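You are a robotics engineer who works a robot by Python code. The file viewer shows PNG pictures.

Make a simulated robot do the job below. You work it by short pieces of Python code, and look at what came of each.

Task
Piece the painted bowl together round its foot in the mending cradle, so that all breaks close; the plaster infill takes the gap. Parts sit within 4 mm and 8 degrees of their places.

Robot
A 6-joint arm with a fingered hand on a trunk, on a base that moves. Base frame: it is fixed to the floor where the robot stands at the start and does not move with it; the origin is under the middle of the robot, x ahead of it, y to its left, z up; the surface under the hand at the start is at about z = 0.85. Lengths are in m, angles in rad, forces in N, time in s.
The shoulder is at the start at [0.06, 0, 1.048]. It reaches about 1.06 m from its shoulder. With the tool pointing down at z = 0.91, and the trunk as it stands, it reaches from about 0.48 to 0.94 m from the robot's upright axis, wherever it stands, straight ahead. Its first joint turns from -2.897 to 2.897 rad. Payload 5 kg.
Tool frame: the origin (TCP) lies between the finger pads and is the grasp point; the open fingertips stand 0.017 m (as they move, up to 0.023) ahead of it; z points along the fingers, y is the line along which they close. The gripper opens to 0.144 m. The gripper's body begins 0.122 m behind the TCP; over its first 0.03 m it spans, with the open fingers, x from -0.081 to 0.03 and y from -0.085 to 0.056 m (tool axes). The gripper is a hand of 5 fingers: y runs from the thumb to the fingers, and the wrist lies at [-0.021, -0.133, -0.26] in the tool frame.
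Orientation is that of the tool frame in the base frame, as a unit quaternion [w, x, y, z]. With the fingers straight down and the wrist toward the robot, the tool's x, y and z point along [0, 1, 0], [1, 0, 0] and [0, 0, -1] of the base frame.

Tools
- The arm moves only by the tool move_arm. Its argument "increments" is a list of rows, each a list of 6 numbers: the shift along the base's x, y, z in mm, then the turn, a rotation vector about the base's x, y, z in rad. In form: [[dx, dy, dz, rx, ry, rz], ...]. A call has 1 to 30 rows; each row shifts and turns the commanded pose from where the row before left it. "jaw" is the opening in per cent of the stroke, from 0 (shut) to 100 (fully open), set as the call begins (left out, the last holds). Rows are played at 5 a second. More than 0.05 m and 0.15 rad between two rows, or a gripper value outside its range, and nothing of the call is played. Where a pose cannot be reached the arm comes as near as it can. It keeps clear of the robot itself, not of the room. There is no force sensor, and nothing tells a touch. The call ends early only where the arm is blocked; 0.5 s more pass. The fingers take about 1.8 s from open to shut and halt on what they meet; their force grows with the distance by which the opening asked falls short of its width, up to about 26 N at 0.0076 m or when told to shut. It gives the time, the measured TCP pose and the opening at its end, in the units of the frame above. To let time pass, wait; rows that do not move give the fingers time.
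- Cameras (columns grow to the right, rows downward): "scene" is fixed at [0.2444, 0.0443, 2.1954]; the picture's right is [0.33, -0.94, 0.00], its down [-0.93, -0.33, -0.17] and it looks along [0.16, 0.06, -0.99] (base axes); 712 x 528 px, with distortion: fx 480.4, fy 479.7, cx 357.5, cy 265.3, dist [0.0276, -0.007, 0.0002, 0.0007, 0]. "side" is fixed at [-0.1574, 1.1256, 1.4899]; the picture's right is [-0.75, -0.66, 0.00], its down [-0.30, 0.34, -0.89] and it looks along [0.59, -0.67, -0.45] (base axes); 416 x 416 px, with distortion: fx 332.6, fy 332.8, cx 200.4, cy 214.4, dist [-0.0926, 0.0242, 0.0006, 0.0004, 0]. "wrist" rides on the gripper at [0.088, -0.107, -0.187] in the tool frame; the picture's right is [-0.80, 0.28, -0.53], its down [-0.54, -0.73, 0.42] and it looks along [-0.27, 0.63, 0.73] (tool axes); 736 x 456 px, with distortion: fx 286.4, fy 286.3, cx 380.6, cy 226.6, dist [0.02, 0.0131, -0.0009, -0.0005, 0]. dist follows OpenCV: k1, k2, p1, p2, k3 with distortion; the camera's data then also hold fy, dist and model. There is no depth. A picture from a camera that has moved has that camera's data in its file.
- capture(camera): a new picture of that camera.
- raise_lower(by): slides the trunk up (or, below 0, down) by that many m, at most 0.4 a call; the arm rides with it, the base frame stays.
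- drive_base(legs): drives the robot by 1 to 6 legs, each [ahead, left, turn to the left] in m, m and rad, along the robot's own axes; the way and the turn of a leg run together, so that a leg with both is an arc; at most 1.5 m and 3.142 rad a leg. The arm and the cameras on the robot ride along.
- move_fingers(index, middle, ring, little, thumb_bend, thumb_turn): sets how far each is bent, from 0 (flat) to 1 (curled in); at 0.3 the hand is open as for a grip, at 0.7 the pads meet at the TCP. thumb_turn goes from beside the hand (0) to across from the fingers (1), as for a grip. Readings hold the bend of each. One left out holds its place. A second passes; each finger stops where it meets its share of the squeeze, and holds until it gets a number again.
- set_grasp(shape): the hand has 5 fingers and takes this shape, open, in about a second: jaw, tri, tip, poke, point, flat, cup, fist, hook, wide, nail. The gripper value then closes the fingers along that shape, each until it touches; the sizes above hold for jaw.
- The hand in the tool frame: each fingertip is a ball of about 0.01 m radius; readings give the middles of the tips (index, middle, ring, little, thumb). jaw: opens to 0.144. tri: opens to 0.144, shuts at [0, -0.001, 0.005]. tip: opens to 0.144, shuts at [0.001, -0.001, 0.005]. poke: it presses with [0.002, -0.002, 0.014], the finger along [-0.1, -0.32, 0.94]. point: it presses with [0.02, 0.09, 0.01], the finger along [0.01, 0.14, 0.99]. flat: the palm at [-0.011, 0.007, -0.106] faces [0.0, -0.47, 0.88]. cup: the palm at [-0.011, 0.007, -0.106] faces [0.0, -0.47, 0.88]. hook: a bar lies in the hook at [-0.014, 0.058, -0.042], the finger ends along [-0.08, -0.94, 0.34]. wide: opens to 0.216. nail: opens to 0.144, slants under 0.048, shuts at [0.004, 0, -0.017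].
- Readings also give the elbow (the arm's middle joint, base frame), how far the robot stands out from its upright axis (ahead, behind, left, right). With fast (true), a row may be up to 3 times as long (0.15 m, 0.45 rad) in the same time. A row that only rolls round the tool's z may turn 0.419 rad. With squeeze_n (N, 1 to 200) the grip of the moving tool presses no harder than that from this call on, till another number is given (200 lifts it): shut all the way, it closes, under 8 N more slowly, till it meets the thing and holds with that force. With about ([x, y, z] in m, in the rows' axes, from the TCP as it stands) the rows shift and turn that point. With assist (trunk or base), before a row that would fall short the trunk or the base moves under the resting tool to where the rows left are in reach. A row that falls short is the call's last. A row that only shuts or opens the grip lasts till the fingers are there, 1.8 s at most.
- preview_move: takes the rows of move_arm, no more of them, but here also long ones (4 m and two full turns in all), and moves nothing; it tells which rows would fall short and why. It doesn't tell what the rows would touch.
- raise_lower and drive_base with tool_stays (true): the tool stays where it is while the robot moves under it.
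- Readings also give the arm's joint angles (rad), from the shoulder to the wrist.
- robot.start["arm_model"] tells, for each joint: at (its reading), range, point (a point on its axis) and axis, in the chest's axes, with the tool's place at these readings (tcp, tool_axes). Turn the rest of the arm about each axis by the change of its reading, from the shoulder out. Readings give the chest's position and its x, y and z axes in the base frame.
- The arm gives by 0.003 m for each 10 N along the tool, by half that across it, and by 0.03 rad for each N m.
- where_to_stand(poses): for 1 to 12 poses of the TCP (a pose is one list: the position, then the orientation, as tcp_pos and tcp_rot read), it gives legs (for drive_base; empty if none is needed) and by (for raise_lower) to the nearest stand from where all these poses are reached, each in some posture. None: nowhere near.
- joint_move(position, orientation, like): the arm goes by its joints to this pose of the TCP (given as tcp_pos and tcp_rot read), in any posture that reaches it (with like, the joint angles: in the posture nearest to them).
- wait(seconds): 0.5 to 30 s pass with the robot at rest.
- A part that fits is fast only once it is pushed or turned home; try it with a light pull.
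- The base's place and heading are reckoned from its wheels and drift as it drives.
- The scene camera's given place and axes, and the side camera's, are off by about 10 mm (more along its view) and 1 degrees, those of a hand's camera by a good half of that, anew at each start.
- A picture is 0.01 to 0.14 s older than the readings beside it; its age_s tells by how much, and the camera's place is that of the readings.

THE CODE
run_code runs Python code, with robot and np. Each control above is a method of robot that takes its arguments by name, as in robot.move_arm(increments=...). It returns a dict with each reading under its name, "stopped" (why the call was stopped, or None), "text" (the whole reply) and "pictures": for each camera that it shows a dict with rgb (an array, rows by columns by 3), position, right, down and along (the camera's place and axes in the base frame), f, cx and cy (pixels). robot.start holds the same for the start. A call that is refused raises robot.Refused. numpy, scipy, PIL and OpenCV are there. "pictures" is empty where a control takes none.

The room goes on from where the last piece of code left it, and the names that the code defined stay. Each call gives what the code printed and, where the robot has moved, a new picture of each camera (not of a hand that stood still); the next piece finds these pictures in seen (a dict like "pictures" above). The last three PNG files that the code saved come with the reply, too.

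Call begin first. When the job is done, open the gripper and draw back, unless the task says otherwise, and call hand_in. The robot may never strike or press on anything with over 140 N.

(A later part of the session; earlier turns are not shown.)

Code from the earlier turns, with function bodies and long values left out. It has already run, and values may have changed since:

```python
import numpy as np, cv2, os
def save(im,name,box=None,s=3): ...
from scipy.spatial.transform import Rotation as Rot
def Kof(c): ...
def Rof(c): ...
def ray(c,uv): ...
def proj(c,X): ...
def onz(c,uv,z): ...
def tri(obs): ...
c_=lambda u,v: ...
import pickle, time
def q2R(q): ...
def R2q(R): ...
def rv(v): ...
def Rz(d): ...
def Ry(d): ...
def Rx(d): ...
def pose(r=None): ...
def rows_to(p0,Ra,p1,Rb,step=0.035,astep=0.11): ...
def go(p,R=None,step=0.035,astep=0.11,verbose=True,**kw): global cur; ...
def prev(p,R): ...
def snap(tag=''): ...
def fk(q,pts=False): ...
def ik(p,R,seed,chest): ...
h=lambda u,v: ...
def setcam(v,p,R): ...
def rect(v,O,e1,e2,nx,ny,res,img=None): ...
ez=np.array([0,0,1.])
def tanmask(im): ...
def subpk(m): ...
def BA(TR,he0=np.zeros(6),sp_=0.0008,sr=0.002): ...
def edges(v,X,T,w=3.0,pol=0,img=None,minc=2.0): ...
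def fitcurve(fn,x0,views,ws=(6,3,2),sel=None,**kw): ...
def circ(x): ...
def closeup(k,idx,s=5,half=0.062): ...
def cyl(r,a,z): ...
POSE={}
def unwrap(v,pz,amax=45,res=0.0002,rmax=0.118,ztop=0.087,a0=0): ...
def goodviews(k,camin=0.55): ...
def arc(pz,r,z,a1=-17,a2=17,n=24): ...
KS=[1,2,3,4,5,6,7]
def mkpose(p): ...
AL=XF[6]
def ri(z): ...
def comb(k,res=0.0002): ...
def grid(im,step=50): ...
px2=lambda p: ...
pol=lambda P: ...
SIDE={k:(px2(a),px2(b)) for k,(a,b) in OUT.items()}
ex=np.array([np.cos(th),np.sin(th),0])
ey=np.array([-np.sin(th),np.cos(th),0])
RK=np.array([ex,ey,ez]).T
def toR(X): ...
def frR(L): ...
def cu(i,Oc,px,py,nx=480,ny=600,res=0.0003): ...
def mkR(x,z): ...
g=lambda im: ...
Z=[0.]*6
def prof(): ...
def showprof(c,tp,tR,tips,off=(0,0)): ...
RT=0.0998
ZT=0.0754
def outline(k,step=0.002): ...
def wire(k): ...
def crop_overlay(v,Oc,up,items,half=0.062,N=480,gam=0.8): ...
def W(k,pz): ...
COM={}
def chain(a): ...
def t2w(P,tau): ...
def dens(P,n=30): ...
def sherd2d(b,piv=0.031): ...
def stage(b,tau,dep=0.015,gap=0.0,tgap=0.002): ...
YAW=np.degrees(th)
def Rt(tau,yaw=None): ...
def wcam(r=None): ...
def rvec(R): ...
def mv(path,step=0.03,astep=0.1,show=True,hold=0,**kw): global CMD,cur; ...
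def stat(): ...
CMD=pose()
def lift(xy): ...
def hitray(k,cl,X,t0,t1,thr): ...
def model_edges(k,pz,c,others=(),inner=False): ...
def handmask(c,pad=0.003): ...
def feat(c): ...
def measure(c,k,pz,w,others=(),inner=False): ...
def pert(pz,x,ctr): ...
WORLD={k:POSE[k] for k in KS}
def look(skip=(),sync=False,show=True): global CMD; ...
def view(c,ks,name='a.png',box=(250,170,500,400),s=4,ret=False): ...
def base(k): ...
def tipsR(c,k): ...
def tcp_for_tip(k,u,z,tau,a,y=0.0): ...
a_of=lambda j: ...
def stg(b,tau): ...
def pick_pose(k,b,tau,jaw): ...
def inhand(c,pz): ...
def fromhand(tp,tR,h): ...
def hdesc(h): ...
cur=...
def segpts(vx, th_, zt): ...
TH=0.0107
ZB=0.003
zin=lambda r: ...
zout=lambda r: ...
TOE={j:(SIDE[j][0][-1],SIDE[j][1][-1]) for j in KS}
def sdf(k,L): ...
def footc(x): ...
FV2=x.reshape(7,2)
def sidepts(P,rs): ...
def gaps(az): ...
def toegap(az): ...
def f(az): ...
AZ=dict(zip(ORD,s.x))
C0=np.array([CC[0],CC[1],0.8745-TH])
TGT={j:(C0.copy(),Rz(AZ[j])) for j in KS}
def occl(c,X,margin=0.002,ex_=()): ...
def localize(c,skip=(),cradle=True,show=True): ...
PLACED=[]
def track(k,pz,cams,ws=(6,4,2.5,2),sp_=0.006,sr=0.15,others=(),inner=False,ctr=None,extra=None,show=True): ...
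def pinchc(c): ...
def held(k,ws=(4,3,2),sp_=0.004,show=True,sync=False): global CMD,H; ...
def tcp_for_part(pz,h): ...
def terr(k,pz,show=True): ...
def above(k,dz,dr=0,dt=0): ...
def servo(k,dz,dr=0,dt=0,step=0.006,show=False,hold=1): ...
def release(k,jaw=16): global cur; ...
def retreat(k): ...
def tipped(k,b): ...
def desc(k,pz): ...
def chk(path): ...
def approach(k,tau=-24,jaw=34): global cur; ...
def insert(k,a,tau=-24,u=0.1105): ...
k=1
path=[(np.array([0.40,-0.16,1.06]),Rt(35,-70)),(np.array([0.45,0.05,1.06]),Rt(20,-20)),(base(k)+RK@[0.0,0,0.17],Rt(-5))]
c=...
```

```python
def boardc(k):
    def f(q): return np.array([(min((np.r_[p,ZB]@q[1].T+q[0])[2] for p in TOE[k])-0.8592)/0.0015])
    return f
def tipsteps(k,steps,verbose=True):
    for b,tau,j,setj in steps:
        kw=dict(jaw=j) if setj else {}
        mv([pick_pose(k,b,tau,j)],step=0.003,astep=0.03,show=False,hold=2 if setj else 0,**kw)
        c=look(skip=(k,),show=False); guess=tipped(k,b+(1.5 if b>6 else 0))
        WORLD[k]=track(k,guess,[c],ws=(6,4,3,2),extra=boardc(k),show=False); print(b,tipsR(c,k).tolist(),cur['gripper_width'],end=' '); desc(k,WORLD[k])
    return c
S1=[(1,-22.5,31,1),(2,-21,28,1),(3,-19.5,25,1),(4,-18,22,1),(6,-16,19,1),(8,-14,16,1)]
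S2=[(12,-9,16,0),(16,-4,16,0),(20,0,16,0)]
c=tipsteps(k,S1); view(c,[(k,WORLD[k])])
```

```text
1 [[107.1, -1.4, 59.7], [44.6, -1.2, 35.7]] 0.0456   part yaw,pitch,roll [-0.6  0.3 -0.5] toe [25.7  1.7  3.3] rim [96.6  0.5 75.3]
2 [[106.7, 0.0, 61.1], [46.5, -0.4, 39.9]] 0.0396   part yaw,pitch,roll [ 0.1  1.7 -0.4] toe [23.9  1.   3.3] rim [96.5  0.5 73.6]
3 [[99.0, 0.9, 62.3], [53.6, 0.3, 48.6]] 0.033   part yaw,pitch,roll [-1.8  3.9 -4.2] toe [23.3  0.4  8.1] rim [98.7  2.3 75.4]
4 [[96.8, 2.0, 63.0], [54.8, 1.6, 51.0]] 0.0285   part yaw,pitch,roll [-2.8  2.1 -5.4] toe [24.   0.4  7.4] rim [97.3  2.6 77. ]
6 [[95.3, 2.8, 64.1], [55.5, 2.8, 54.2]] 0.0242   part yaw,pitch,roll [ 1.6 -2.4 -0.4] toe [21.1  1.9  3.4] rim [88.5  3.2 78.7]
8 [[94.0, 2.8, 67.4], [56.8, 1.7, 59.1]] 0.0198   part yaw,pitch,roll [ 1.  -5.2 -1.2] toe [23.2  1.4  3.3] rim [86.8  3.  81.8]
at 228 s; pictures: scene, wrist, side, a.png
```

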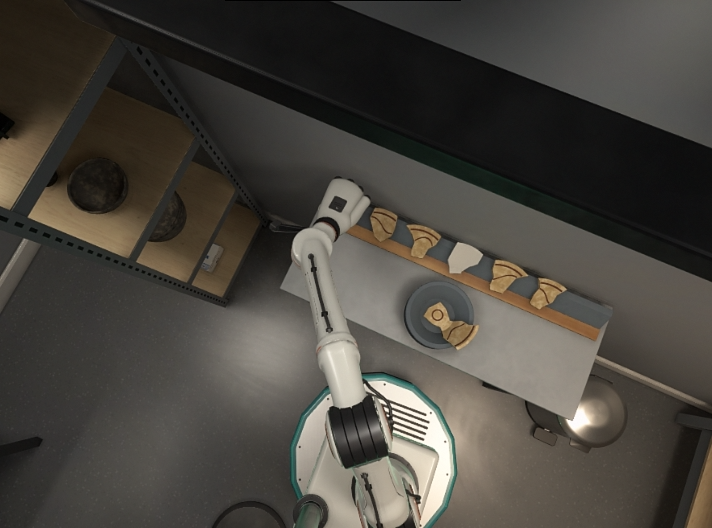

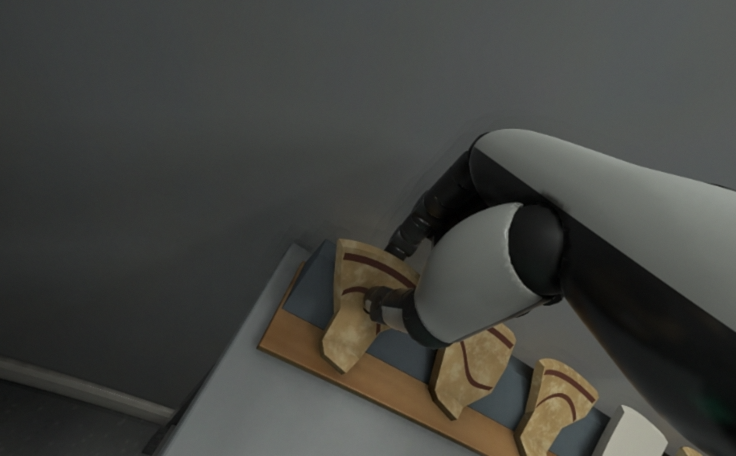

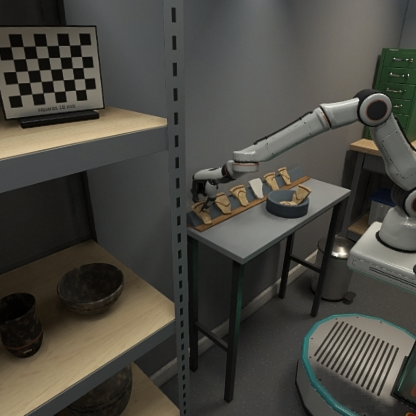

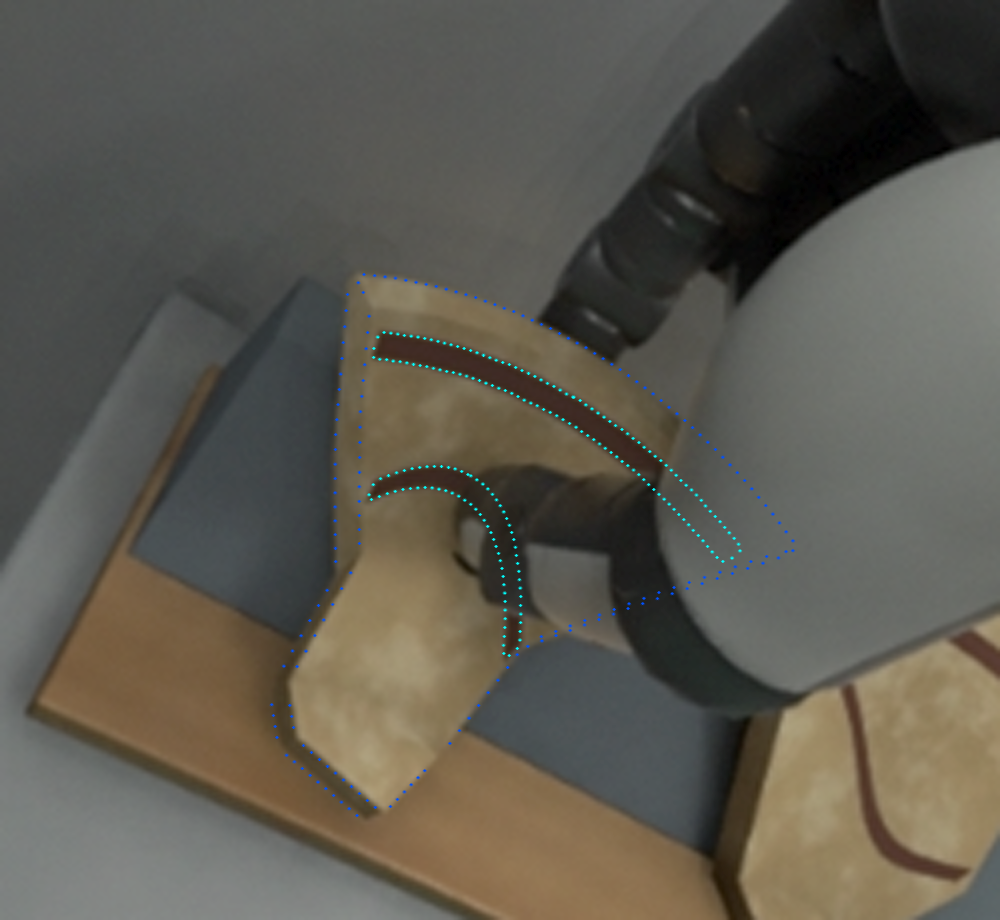

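```python
def toe_shift(k):
    L=np.r_[(TOE[k][0]+TOE[k][1])/2,ZB]; return ((L@WORLD[k][1].T+WORLD[k][0])-(L@POSE[k][1].T+POSE[k][0]))*[1,1,0]
def pitch(k): return -Rot.from_matrix(RK.T@WORLD[k][1]).as_euler('ZYX',degrees=True)[1]
def tipsteps(k,steps,dz=-0.001):
    for b,tau,j,setj in steps:
        kw=dict(jaw=j) if setj else {}; sh=toe_shift(k); sh=ex*min(0.0,sh@ex)
        p,R=pick_pose(k,b,tau,j)
        mv([(p+sh+ez*(dz if b>6 else 0),R)],step=0.003,astep=0.03,show=False,hold=2 if setj else 0,**kw)
        c=look(skip=(k,),show=False); guess=tipped(k,b+(1.0 if b>6 else 0)); guess=(guess[0]+sh,guess[1])
        WORLD[k]=track(k,guess,[c],ws=(6,4,3,2),extra=boardc(k),show=False); print(b,tipsR(c,k).tolist(),cur['gripper_width'],end=' '); desc(k,WORLD[k])
        if toe_shift(k)@ex<-0.009: print('toe slid'); break
    return c
c=tipsteps(k,[(8,-11,16,0),(11,-7,13,1),(14,-3,13,0)]); view(c,[(k,WORLD[k])])
```

```text
8 [[89.3, 2.0, 64.8], [44.7, 0.8, 58.2]] 0.0228   part yaw,pitch,roll [ 0.2 17.1 -0.9] toe [17.4 -2.4  4.1] rim [106.1  -1.9  52.6]
toe slid
at 229 s; pictures: scene, wrist, side, a.png
```

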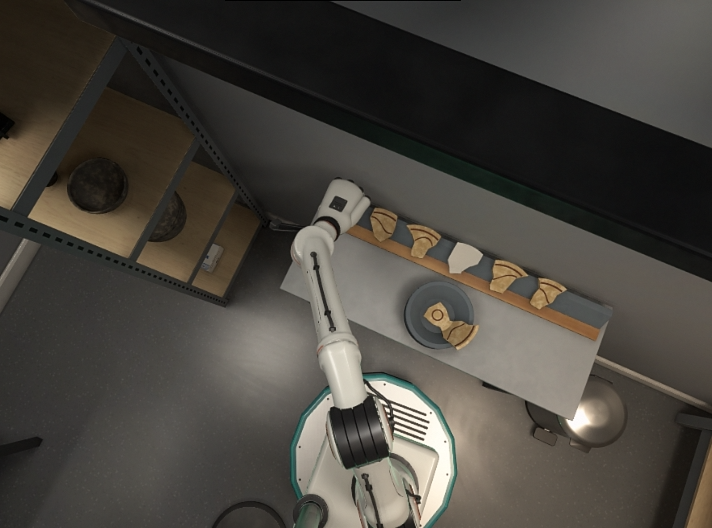

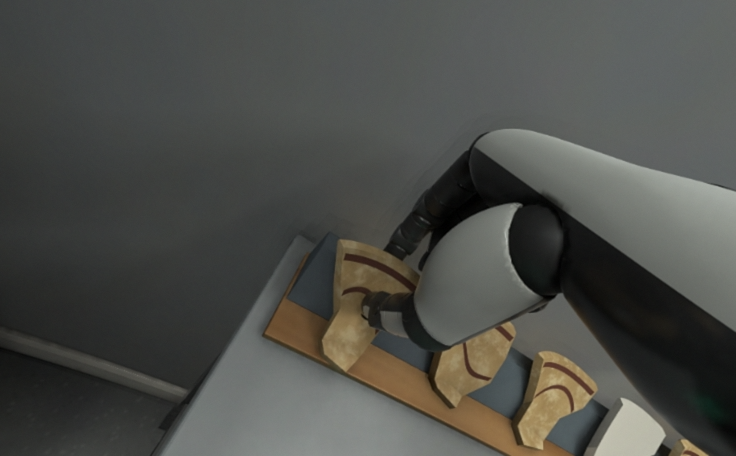

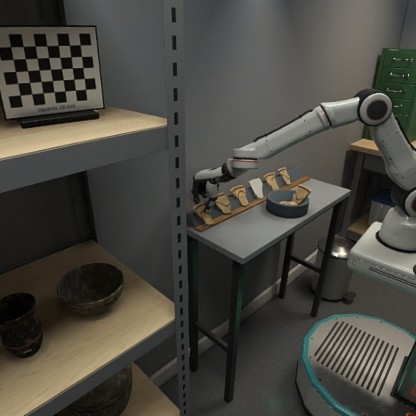

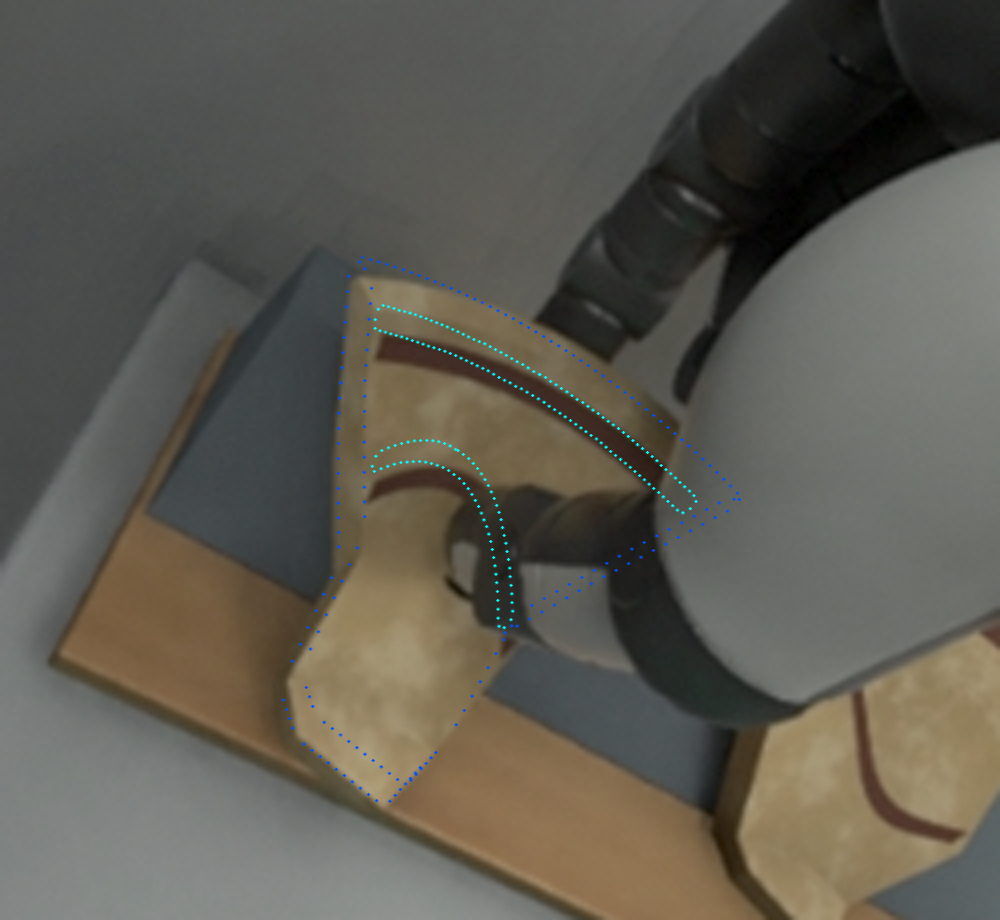

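```python
def multitrack(k,c,guesses,**kw):
    best=None
    for g_ in guesses:
        try: q=track(k,g_,[c],show=False,**kw)
        except Exception as e: continue
        D=measure(c,k,q,2); sc_=sum((np.abs(((proj(c,X@q[1].T+q[0])-p)*n).sum(1))<0.5).sum() for X,p,n,wt in D)
        if best is None or sc_>best[0]: best=(sc_,q)
    print('  best inliers',best[0]); return best[1]
gs=[(tipped(k,b)[0]+ex*du,tipped(k,b)[1]) for b in (0,4,8) for du in (-0.008,-0.012,-0.016)]
WORLD[k]=multitrack(k,c,gs,ws=(6,4,3,2),extra=boardc(k)); desc(k,WORLD[k])
print([( (np.r_[p,ZB]@WORLD[k][1].T+WORLD[k][0]-base(k))@RK*1000).round(1).tolist() for p in list(TOE[k])+[SIDE[k][0][3],SIDE[k][1][3]]])
L=(c['tips'][[0,4]]@c['tR'].T+c['tp']-WORLD[k][0])@WORLD[k][1]; print(L,sdf(k,L))
view(c,[(k,WORLD[k])])
```

```text
best inliers 144
  part yaw,pitch,roll [ 2.2 -1.7  0.5] toe [13.7  1.   3.6] rim [82.   1.9 78.1]
[[16.2, 12.1, 3.8], [11.2, -10.1, 3.4], [24.7, 18.0, 4.1], [25.8, -18.1, 3.8]]
[[ 0.1067 -0.0004  0.0619]
 [ 0.0618  0.0001  0.0566]] [0.0126 0.0136]
at 229 s; pictures: a.png
```

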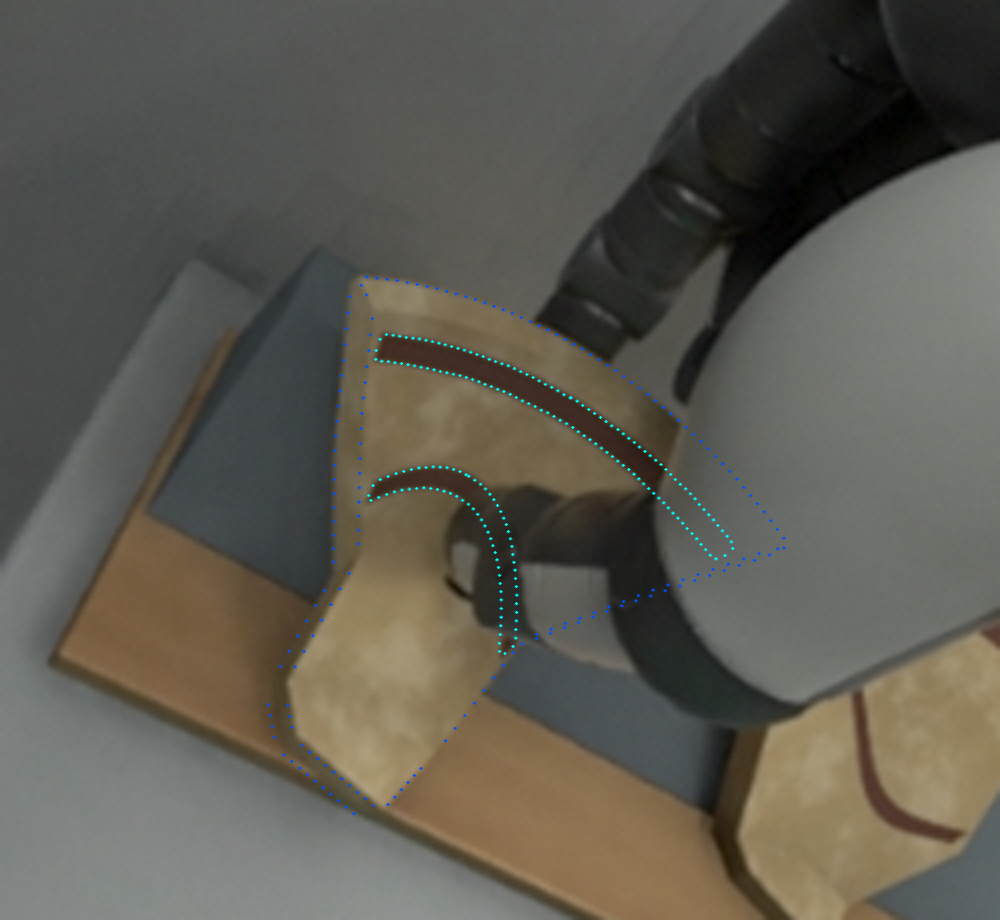

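```python
def tstat(k,c,gs=None):
    g0=WORLD[k]; rim=np.array([RT,0,ZT]); gs=[pert(g0,np.r_[du*ex,-ey*np.radians(db)],rim) for db in (0,4,8,14) for du in (0,-0.005)] if gs is None else gs
    WORLD[k]=multitrack(k,c,gs,ws=(6,4,3,2),extra=boardc(k),sp_=0.01); desc(k,WORLD[k])
    L=(c['tips'][[0,4]]@c['tR'].T+c['tp']-WORLD[k][0])@WORLD[k][1]; print('  tips',tipsR(c,k).tolist(),'in part',(L*1000).round(1).tolist(),'sdf',(sdf(k,L)*1000).round(1),'w',cur['gripper_width'],'tool y',c['tips'][[0,4],1])
mv([(CMD[0]+ex*0.004+ez*0.002,CMD[1])],step=0.002,jaw=0,squeeze_n=3,hold=8)
c=look(skip=(k,)); tstat(k,c); view(c,[(k,WORLD[k])])
```

```text
t 231 err mm [-1.  -0.6  0.4] deg [-0.2  0.1 -0.2] w 0.0161 q [-0.628, 0.527, 0.0, 1.58, -1.213, 0.696, 1.288]
  loc n 254 med 0.06 corr [ 0.9 -0.3 -0. ] | tcp-cmd [-0.8 -0.8  0.7] [-0.15  0.09 -0.2 ]
  best inliers 134
  part yaw,pitch,roll [ 0.6 -4.7 -1.2] toe [16.6  0.9  3.6] rim [80.8  2.  81.6]
  tips [[87.6, 2.1, 67.1], [52.9, 1.3, 61.9]] in part [[105.4, 0.3, 60.4], [70.3, -0.0, 58.1]] sdf [12.5  7.7] w 0.0161 tool y [ 0.0173 -0.0178]
at 231 s; pictures: scene, wrist, side, a.png
```

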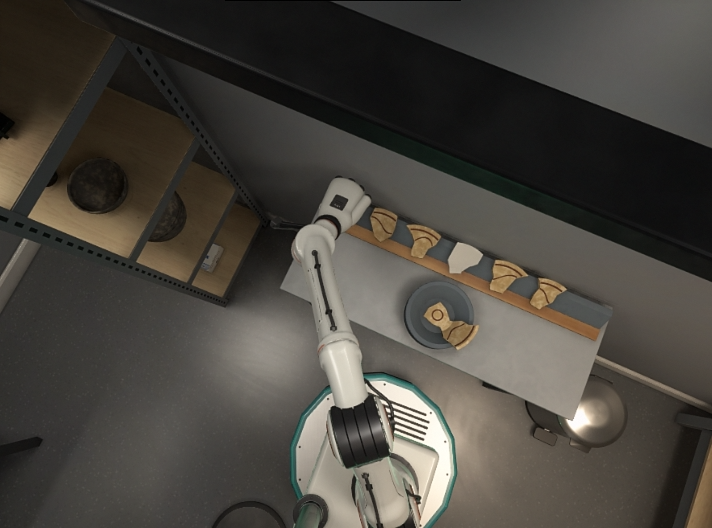

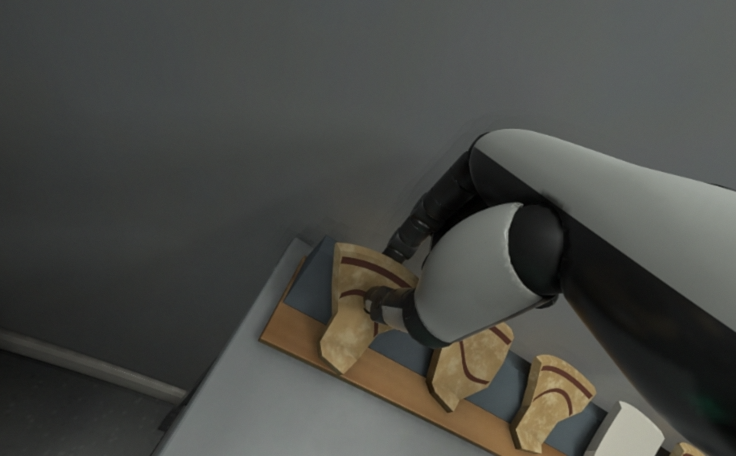

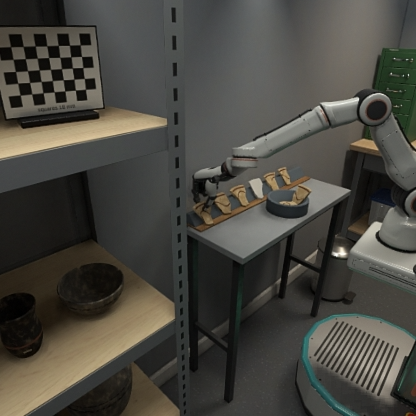

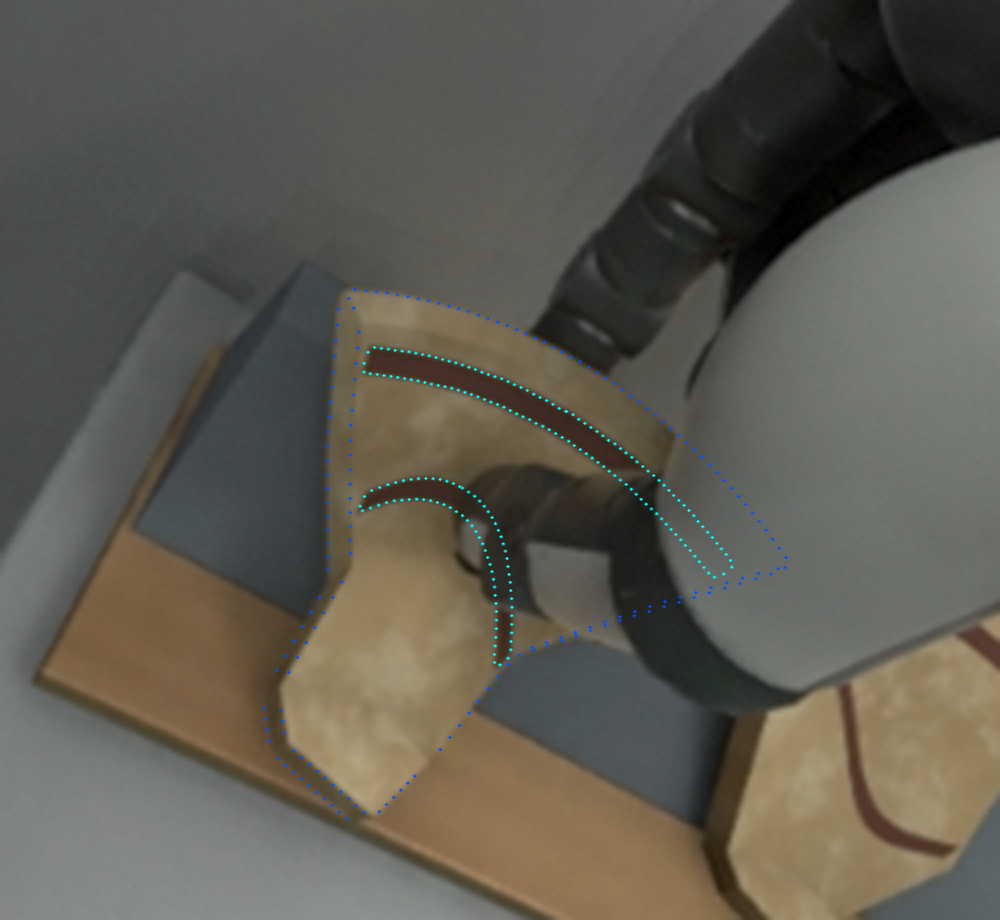

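```python
for n in range(2):
    mv([(CMD[0]+ez*0.003,CMD[1])],step=0.0015,jaw=0,squeeze_n=5,hold=3,show=False)
    c=look(skip=(k,),show=False); tstat(k,c)
view(c,[(k,WORLD[k])])
```

```text
best inliers 135
  part yaw,pitch,roll [-0.1 -8.7 -2.4] toe [22.5  0.1  3.3] rim [81.3  2.  85.5]
  tips [[86.5, 2.6, 70.6], [54.3, 1.8, 65.4]] in part [[102.7, 1.3, 59.9], [70.1, 0.5, 59.6]] sdf [10.7  8.8] w 0.0162 tool y [ 0.0156 -0.017 ]
  best inliers 140
  part yaw,pitch,roll [ -0.8 -13.6  -3.6] toe [28.4  0.4  3.3] rim [79.9  3.1 90.3]
  tips [[85.3, 1.9, 74.5], [55.5, 3.0, 69.8]] in part [[101.3, -0.1, 58.8], [71.2, 0.5, 61.2]] sdf [10.3  8.9] w 0.0138 tool y [ 0.0145 -0.0157]
at 234 s; pictures: scene, wrist, side, a.png
```

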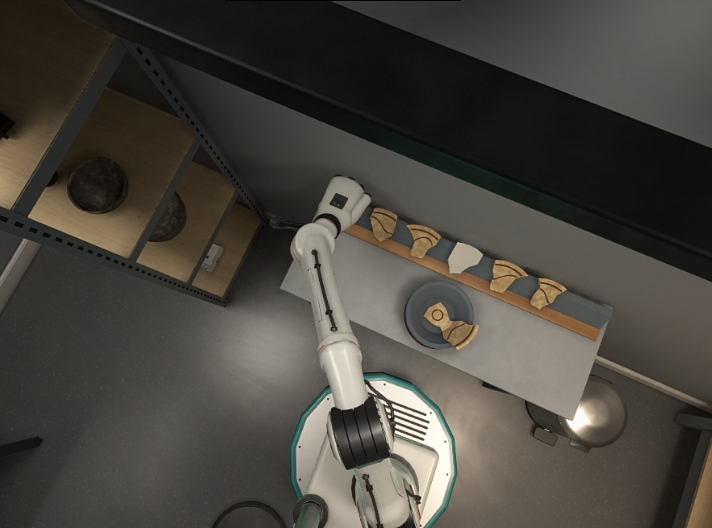

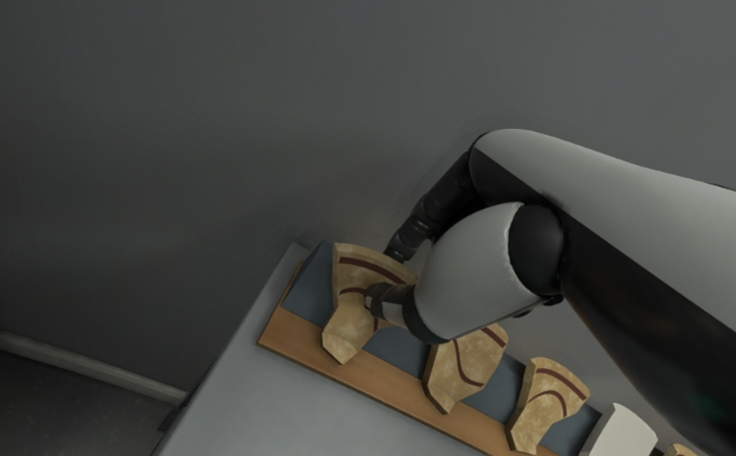

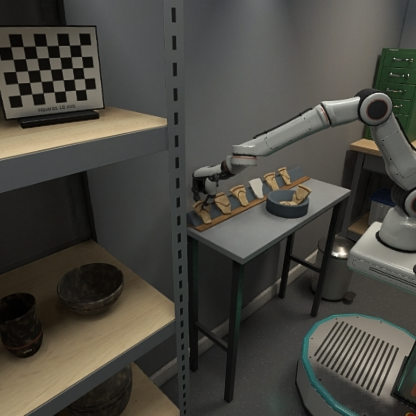

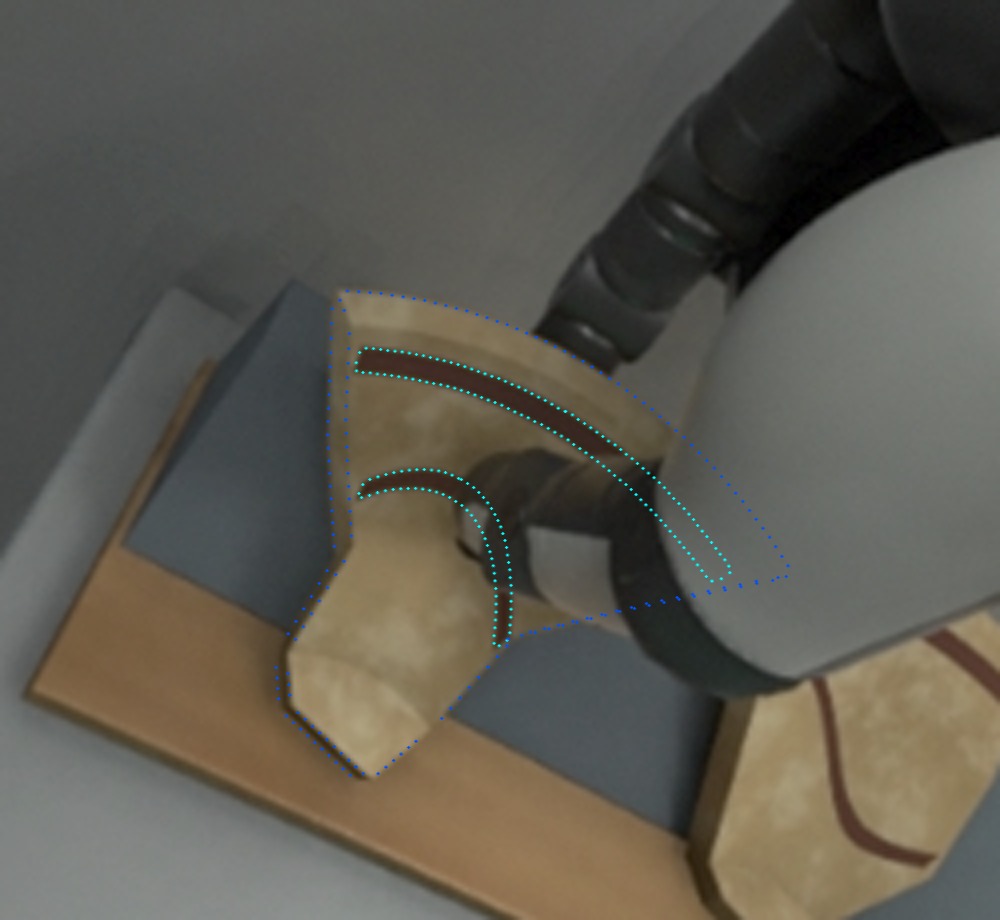

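```python
def arcstep(k,u,z,tau,y=None,sq=5,show=True):
    c0=cur['fingertips'][0]; a=min(c0[1],0.0145)-0.001
    y=tipsR(c,k)[0,1]/1000 if y is None else y
    mv([tcp_for_tip(k,u,z,tau,a,y)],step=0.002,astep=0.025,jaw=0,squeeze_n=sq,hold=2,show=False)
    cc=look(skip=(k,),show=False); tstat(k,cc,gs=[pert(WORLD[k],np.r_[du*ex,-ey*np.radians(db)],np.array([RT,0,ZT])) for db in (1,5) for du in (0,-0.005)]); return cc
for u,z,tau,y in [(0.081,0.0755,-5,0.0035),(0.0755,0.0785,0,0.005),(0.070,0.081,3,0.006),(0.066,0.083,5,0.007)]:
    c=arcstep(k,u,z,tau,y)
view(c,[(k,WORLD[k])]); H=inhand(c,WORLD[k]); hdesc(H)
```

```text
best inliers 151
  part yaw,pitch,roll [ -1.6 -20.1  -4.9] toe [33.   0.2  2.8] rim [74.6  4.2 94.9]
  tips [[81.4, 4.1, 77.2], [53.5, 3.3, 76.6]] in part [[100.1, 1.8, 56.5], [73.7, -0.6, 65.4]] sdf [10.7  9.4] w 0.0134 tool y [ 0.0143 -0.0136]
  best inliers 126
  part yaw,pitch,roll [  0.7 -26.1  -4.9] toe [35.8  1.2  3.3] rim [67.2  6.6 99.2]
  tips [[74.9, 5.5, 79.5], [48.5, 5.9, 81.9]] in part [[98.0, 0.6, 54.3], [75.4, 0.1, 68.1]] sdf [10.4  9.8] w 0.0134 tool y [ 0.0135 -0.0129]
  best inliers 143
  part yaw,pitch,roll [  0.  -31.1  -2.2] toe [38.3  5.3  4.4] rim [ 61.3   7.  102.8]
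  tips [[69.9, 7.7, 81.9], [44.3, 6.7, 85.7]] in part [[96.3, 1.5, 53.1], [76.5, -0.1, 69.6]] sdf [9.7 9.8] w 0.013 tool y [ 0.0128 -0.0129]
  best inliers 147
  part yaw,pitch,roll [ -0.6 -30.1  -0.8] toe [34.9  7.1  4.7] rim [ 59.6   6.8 102.7]
  tips [[66.8, 8.3, 83.8], [41.4, 7.3, 88.7]] in part [[96.5, 1.9, 55.5], [77.1, 0.3, 72.4]] sdf [ 8.5 11. ] w 0.013 tool y [ 0.0128 -0.0129]
  in hand: TCP in part [89.3 -0.1 67.4] rot vs nominal (tool axes) [ 1.5 -0.6  1. ]
at 239 s; pictures: scene, wrist, side, a.png
```

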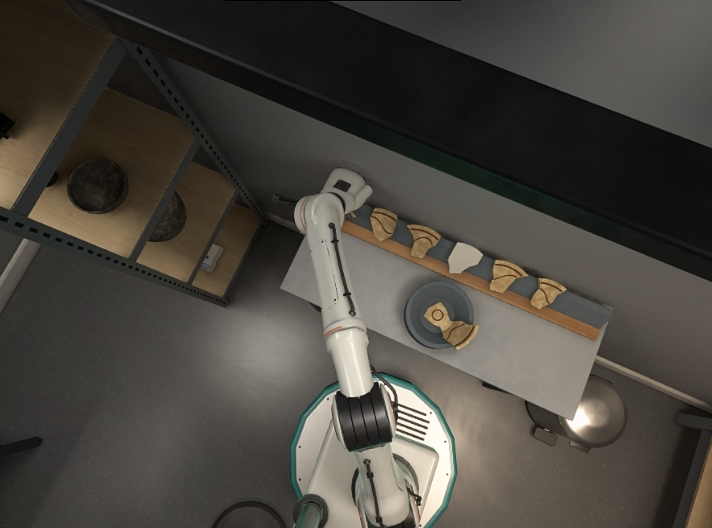

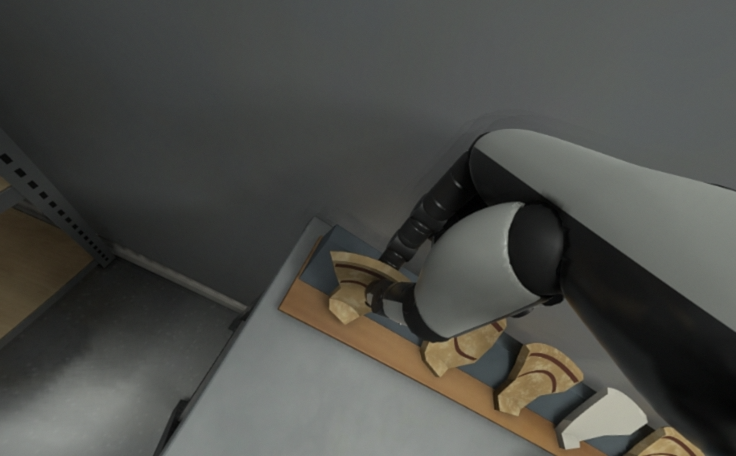

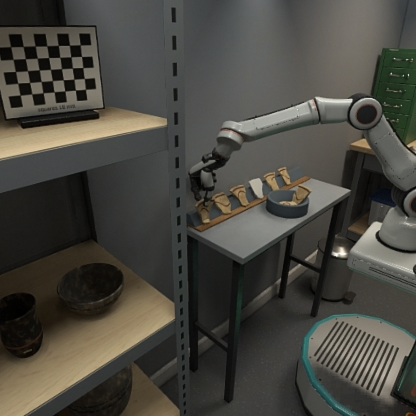

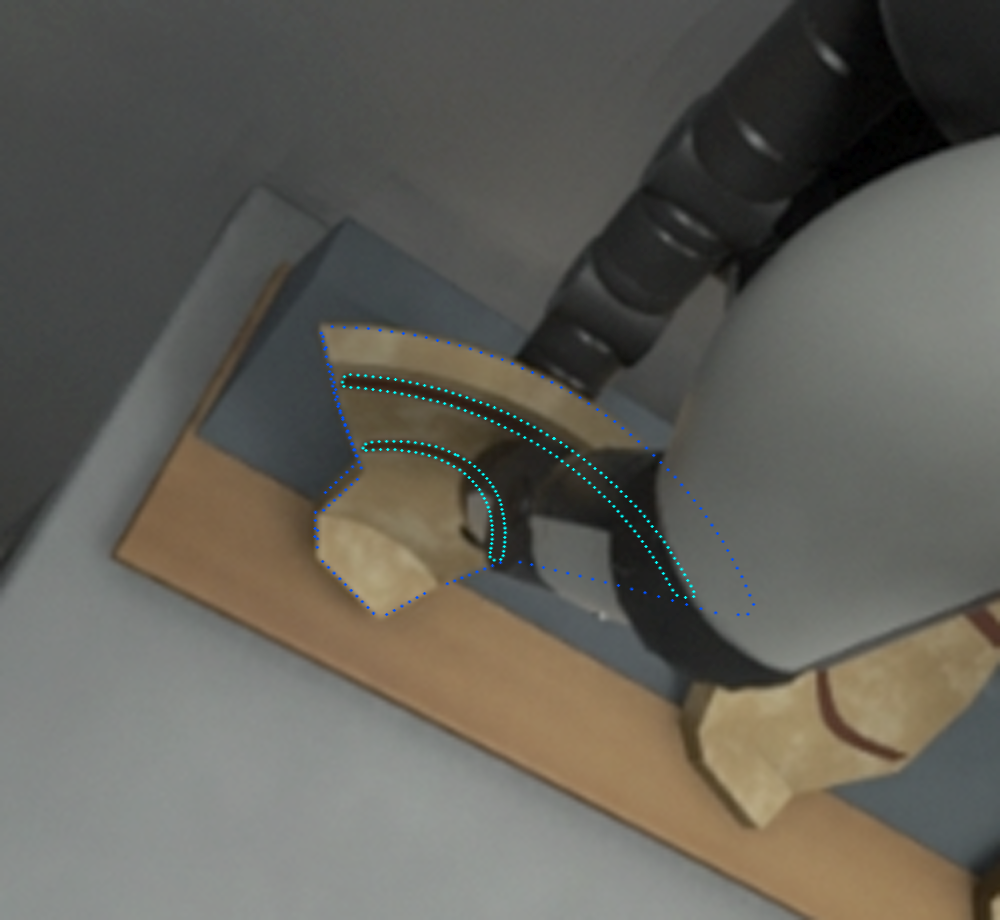

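```python
c=held(k,sync=True)
mv([(CMD[0]+ez*0.006-ex*0.002,CMD[1])],step=0.002,hold=1,show=False); c=held(k); desc(k,WORLD[k])
cur=robot.move_arm(increments=[Z]*6,jaw=0,squeeze_n=9); c=held(k); print(c['tips'][[0,4]],cur['gripper_width'])
mv([(CMD[0]+ez*0.015-ex*0.008,CMD[1])],step=0.004,hold=1,show=False); c=held(k); desc(k,WORLD[k])
view(c,[(k,WORLD[k])])
```

```text
loc n 204 med 0.08 corr [-0.2  0.  -0.1] | tcp-cmd [-0.2  0.2  0.4] [-0.01  0.39 -0.17]
  track 1 n 155 med px 0.10 moved [-0.7  0.6  2. ] [ 0.1 -0.3 -0. ] sd [0.24 0.22 0.68] [0.19 0.19 0.28]
  in hand: TCP in part [89.1 -0.5 65.1] rot vs nominal (tool axes) [ 1.2 -0.4  1. ]
  loc n 198 med 0.07 corr [ 0.1  0.4 -1.2] | tcp-cmd [-0.4  0.5  0.2] [-0.06 -0.12  0.02]
  track 1 n 154 med px 0.10 moved [0.  0.1 0. ] [ 0.3 -0.2 -0.1] sd [0.24 0.22 0.68] [0.19 0.19 0.29]
  in hand: TCP in part [89.1 -0.5 65. ] rot vs nominal (tool axes) [ 1.  -0.1  1. ]
  part yaw,pitch,roll [ -1.  -30.7  -0.3] toe [32.3  8.7 12.7] rim [ 56.    7.6 111. ]
  loc n 197 med 0.07 corr [ 0.1  0.3 -1.3] | tcp-cmd [-0.3  0.4 -0. ] [-0.07 -0.12  0.03]
  track 1 n 152 med px 0.12 moved [-0.5 -0.4 -0.7] [0.1 1.1 2.1] sd [0.24 0.24 0.68] [0.21 0.19 0.3 ]
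  in hand: TCP in part [89.5 -0.2 65.7] rot vs nominal (tool axes) [ 2.2 -0.3 -1.1]
[[ 0.0015  0.0119  0.0051]
 [ 0.0014 -0.0118  0.003 ]] 0.0102
  loc n 197 med 0.05 corr [-0.2  0.4 -0.7] | tcp-cmd [-0.7  0.5 -0.7] [-0.07 -0.06 -0.04]
  track 1 n 150 med px 0.11 moved [-0.5  0.2  0.7] [-0.3  0.4 -0.4] sd [0.23 0.23 0.66] [0.23 0.19 0.29]
  in hand: TCP in part [89.4 -0.5 65.1] rot vs nominal (tool axes) [ 2.6 -0.5 -0.7]
  part yaw,pitch,roll [  0.8 -29.   -0.6] toe [21.4  7.7 27.3] rim [ 47.9   7.7 124.8]
at 243 s; pictures: scene, wrist, side, a.png
```

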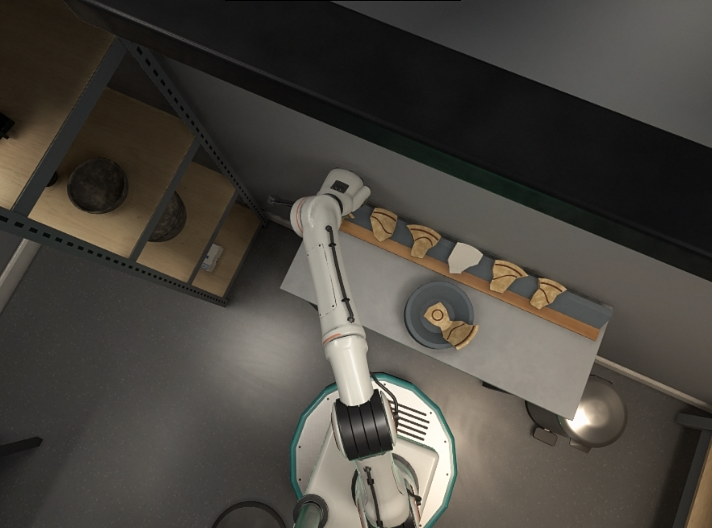

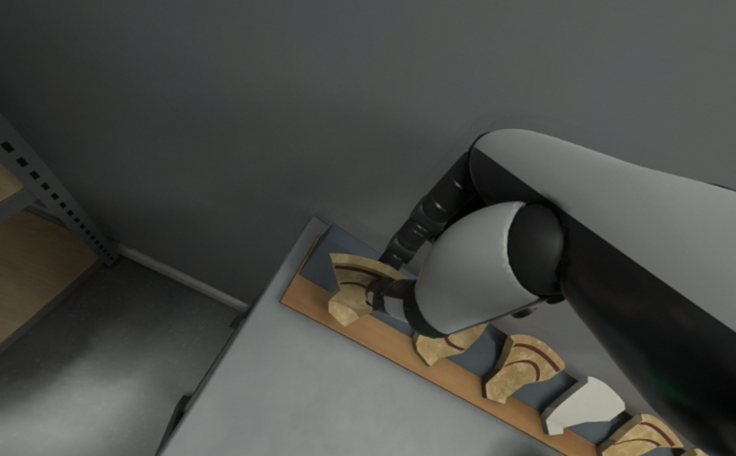

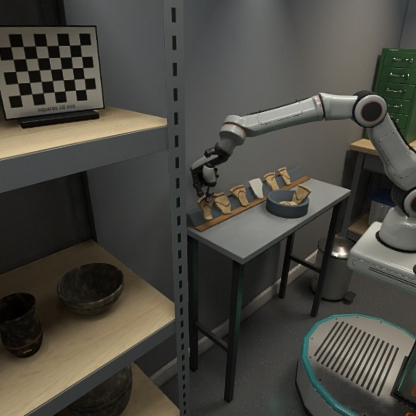

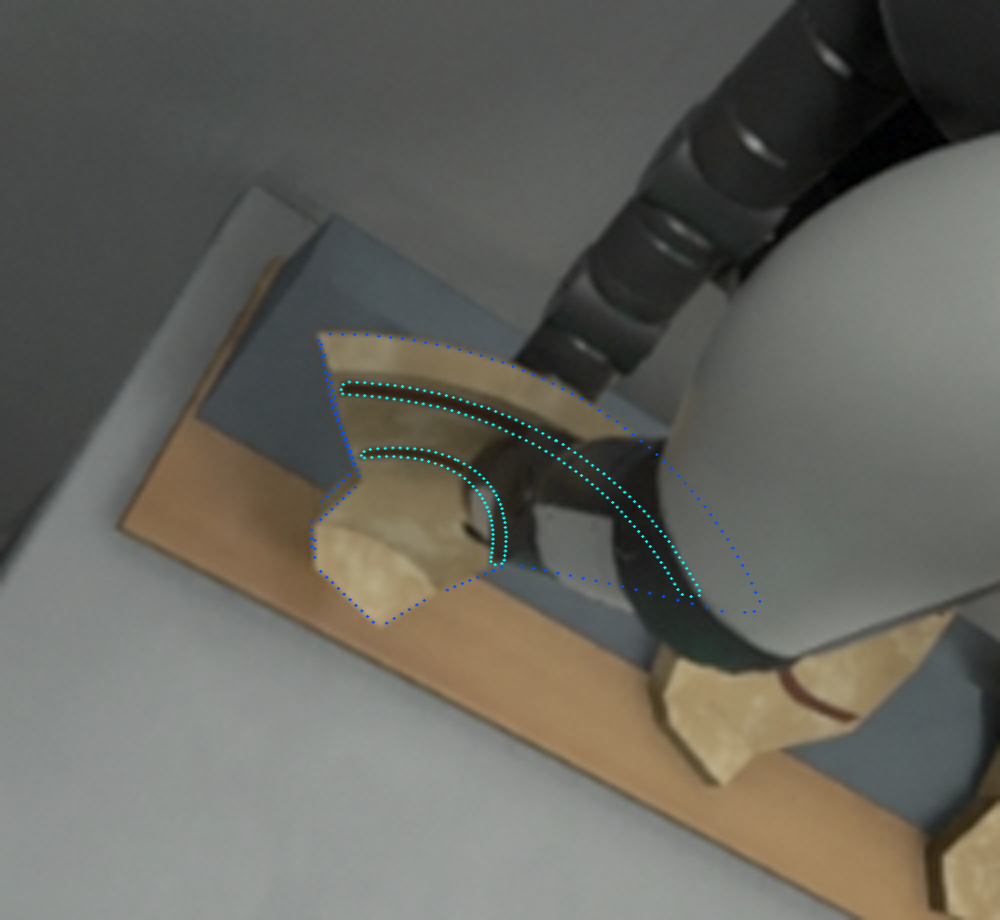

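```python
NOM={j:(C0.copy(),Rz(AZ[j])) for j in KS}
for j in KS:
    pv=np.array([0.044,0,0.008]); Rl=Ry(1.8); TGT[j]=(C0+Rz(AZ[j])@(pv-Rl@pv),Rz(AZ[j])@Rl)
def above(k,dz,dr=0,dt=0): return (TGT[k][0]+Rz(AZ[k])@[dr,dt,dz],TGT[k][1])
def terr(k,pz,show=True,ref=None):
    p0,Ra=(ref or TGT)[k]; f=lambda L:((pz[0]+pz[1]@L-p0-Ra@L)@Rz(AZ[k]))*1000
    toe=np.r_[(TOE[k][0]+TOE[k][1])/2,TH]; rim=np.array([RT,0,ZT]); w=np.degrees(rvec(Ra.T@pz[1]))
    if show: print('  vs place %d (rad,tan,up): toe'%k,f(toe).round(1),'com',f(COM[k]).round(1),'rim',f(rim).round(1),'rot',w.round(1))
    return f(COM[k]),w
terr(7,WORLD[7])
def carry(k,zs=1.035):
    yk=toR(POSE[k][0])[1]
    p1=(base(k)+RK@[0.0,0,0.135],Rt(12)); p2=(base(k)+RK@[-0.05,-0.1*yk,zs-0.856],Rt(35))
    pT,RT_=tcp_for_part(above(k,0.095),H); az=AZ[k]; path=[p1,p2]; n=max(1,int(abs(az-YAW)/50)+1)
    for i in range(1,n): s=i/n; path.append((p2[0]*(1-s)+pT*s,Rt(35,YAW*(1-s)+az*s)))
    path+=[(pT,RT_),tcp_for_part(above(k,0.055,0.001),H)]
    if not chk(path): return None
    mv(path[:2],step=0.012,astep=0.06,show=False); c=held(k,show=False); hdesc(H)
    mv(path[2:],step=0.015,astep=0.08,hold=2); c=held(k,sync=True); terr(k,WORLD[k]); return c
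c=carry(k)
if c: view(c,[(k,WORLD[k]),(7,WORLD[7])])
```

```text
vs place 7 (rad,tan,up): toe [-0.6  0.1  0.3] com [-0.4  0.1 -0. ] rim [-0.1  0.  -0.3] rot [0.2 0.4 0.1]
  in hand: TCP in part [89.8  0.3 66.4] rot vs nominal (tool axes) [ 2.2 -0.3 -0.5]
t 256 err mm [-0.1  0.5  2.1] deg [-0.3  0.3 -0.1] w 0.0074 q [-0.033, -0.309, 0.0, 2.278, -0.41, 1.412, 2.618]
  loc n 360 med 0.17 corr [-1.  -2.8  0.3] | tcp-cmd [-0.1 -0.   2.5] [-0.14  0.3   0.28]
  track 1 n 156 med px 0.10 moved [ 0.2 -1.2  0.8] [-0.5  1.2 -0.5] sd [0.14 0.24 0.71] [0.26 0.21 0.22]
  in hand: TCP in part [90.4 -0.6 65.2] rot vs nominal (tool axes) [ 0.9  0.2 -0.2]
  vs place 1 (rad,tan,up): toe [ 2.   1.  55.2] com [ 0.9  0.4 56.6] rim [-0.2 -0.  57.7] rot [ 0.4 -2.  -0.5]
at 256 s; pictures: scene, wrist, side, a.png
```

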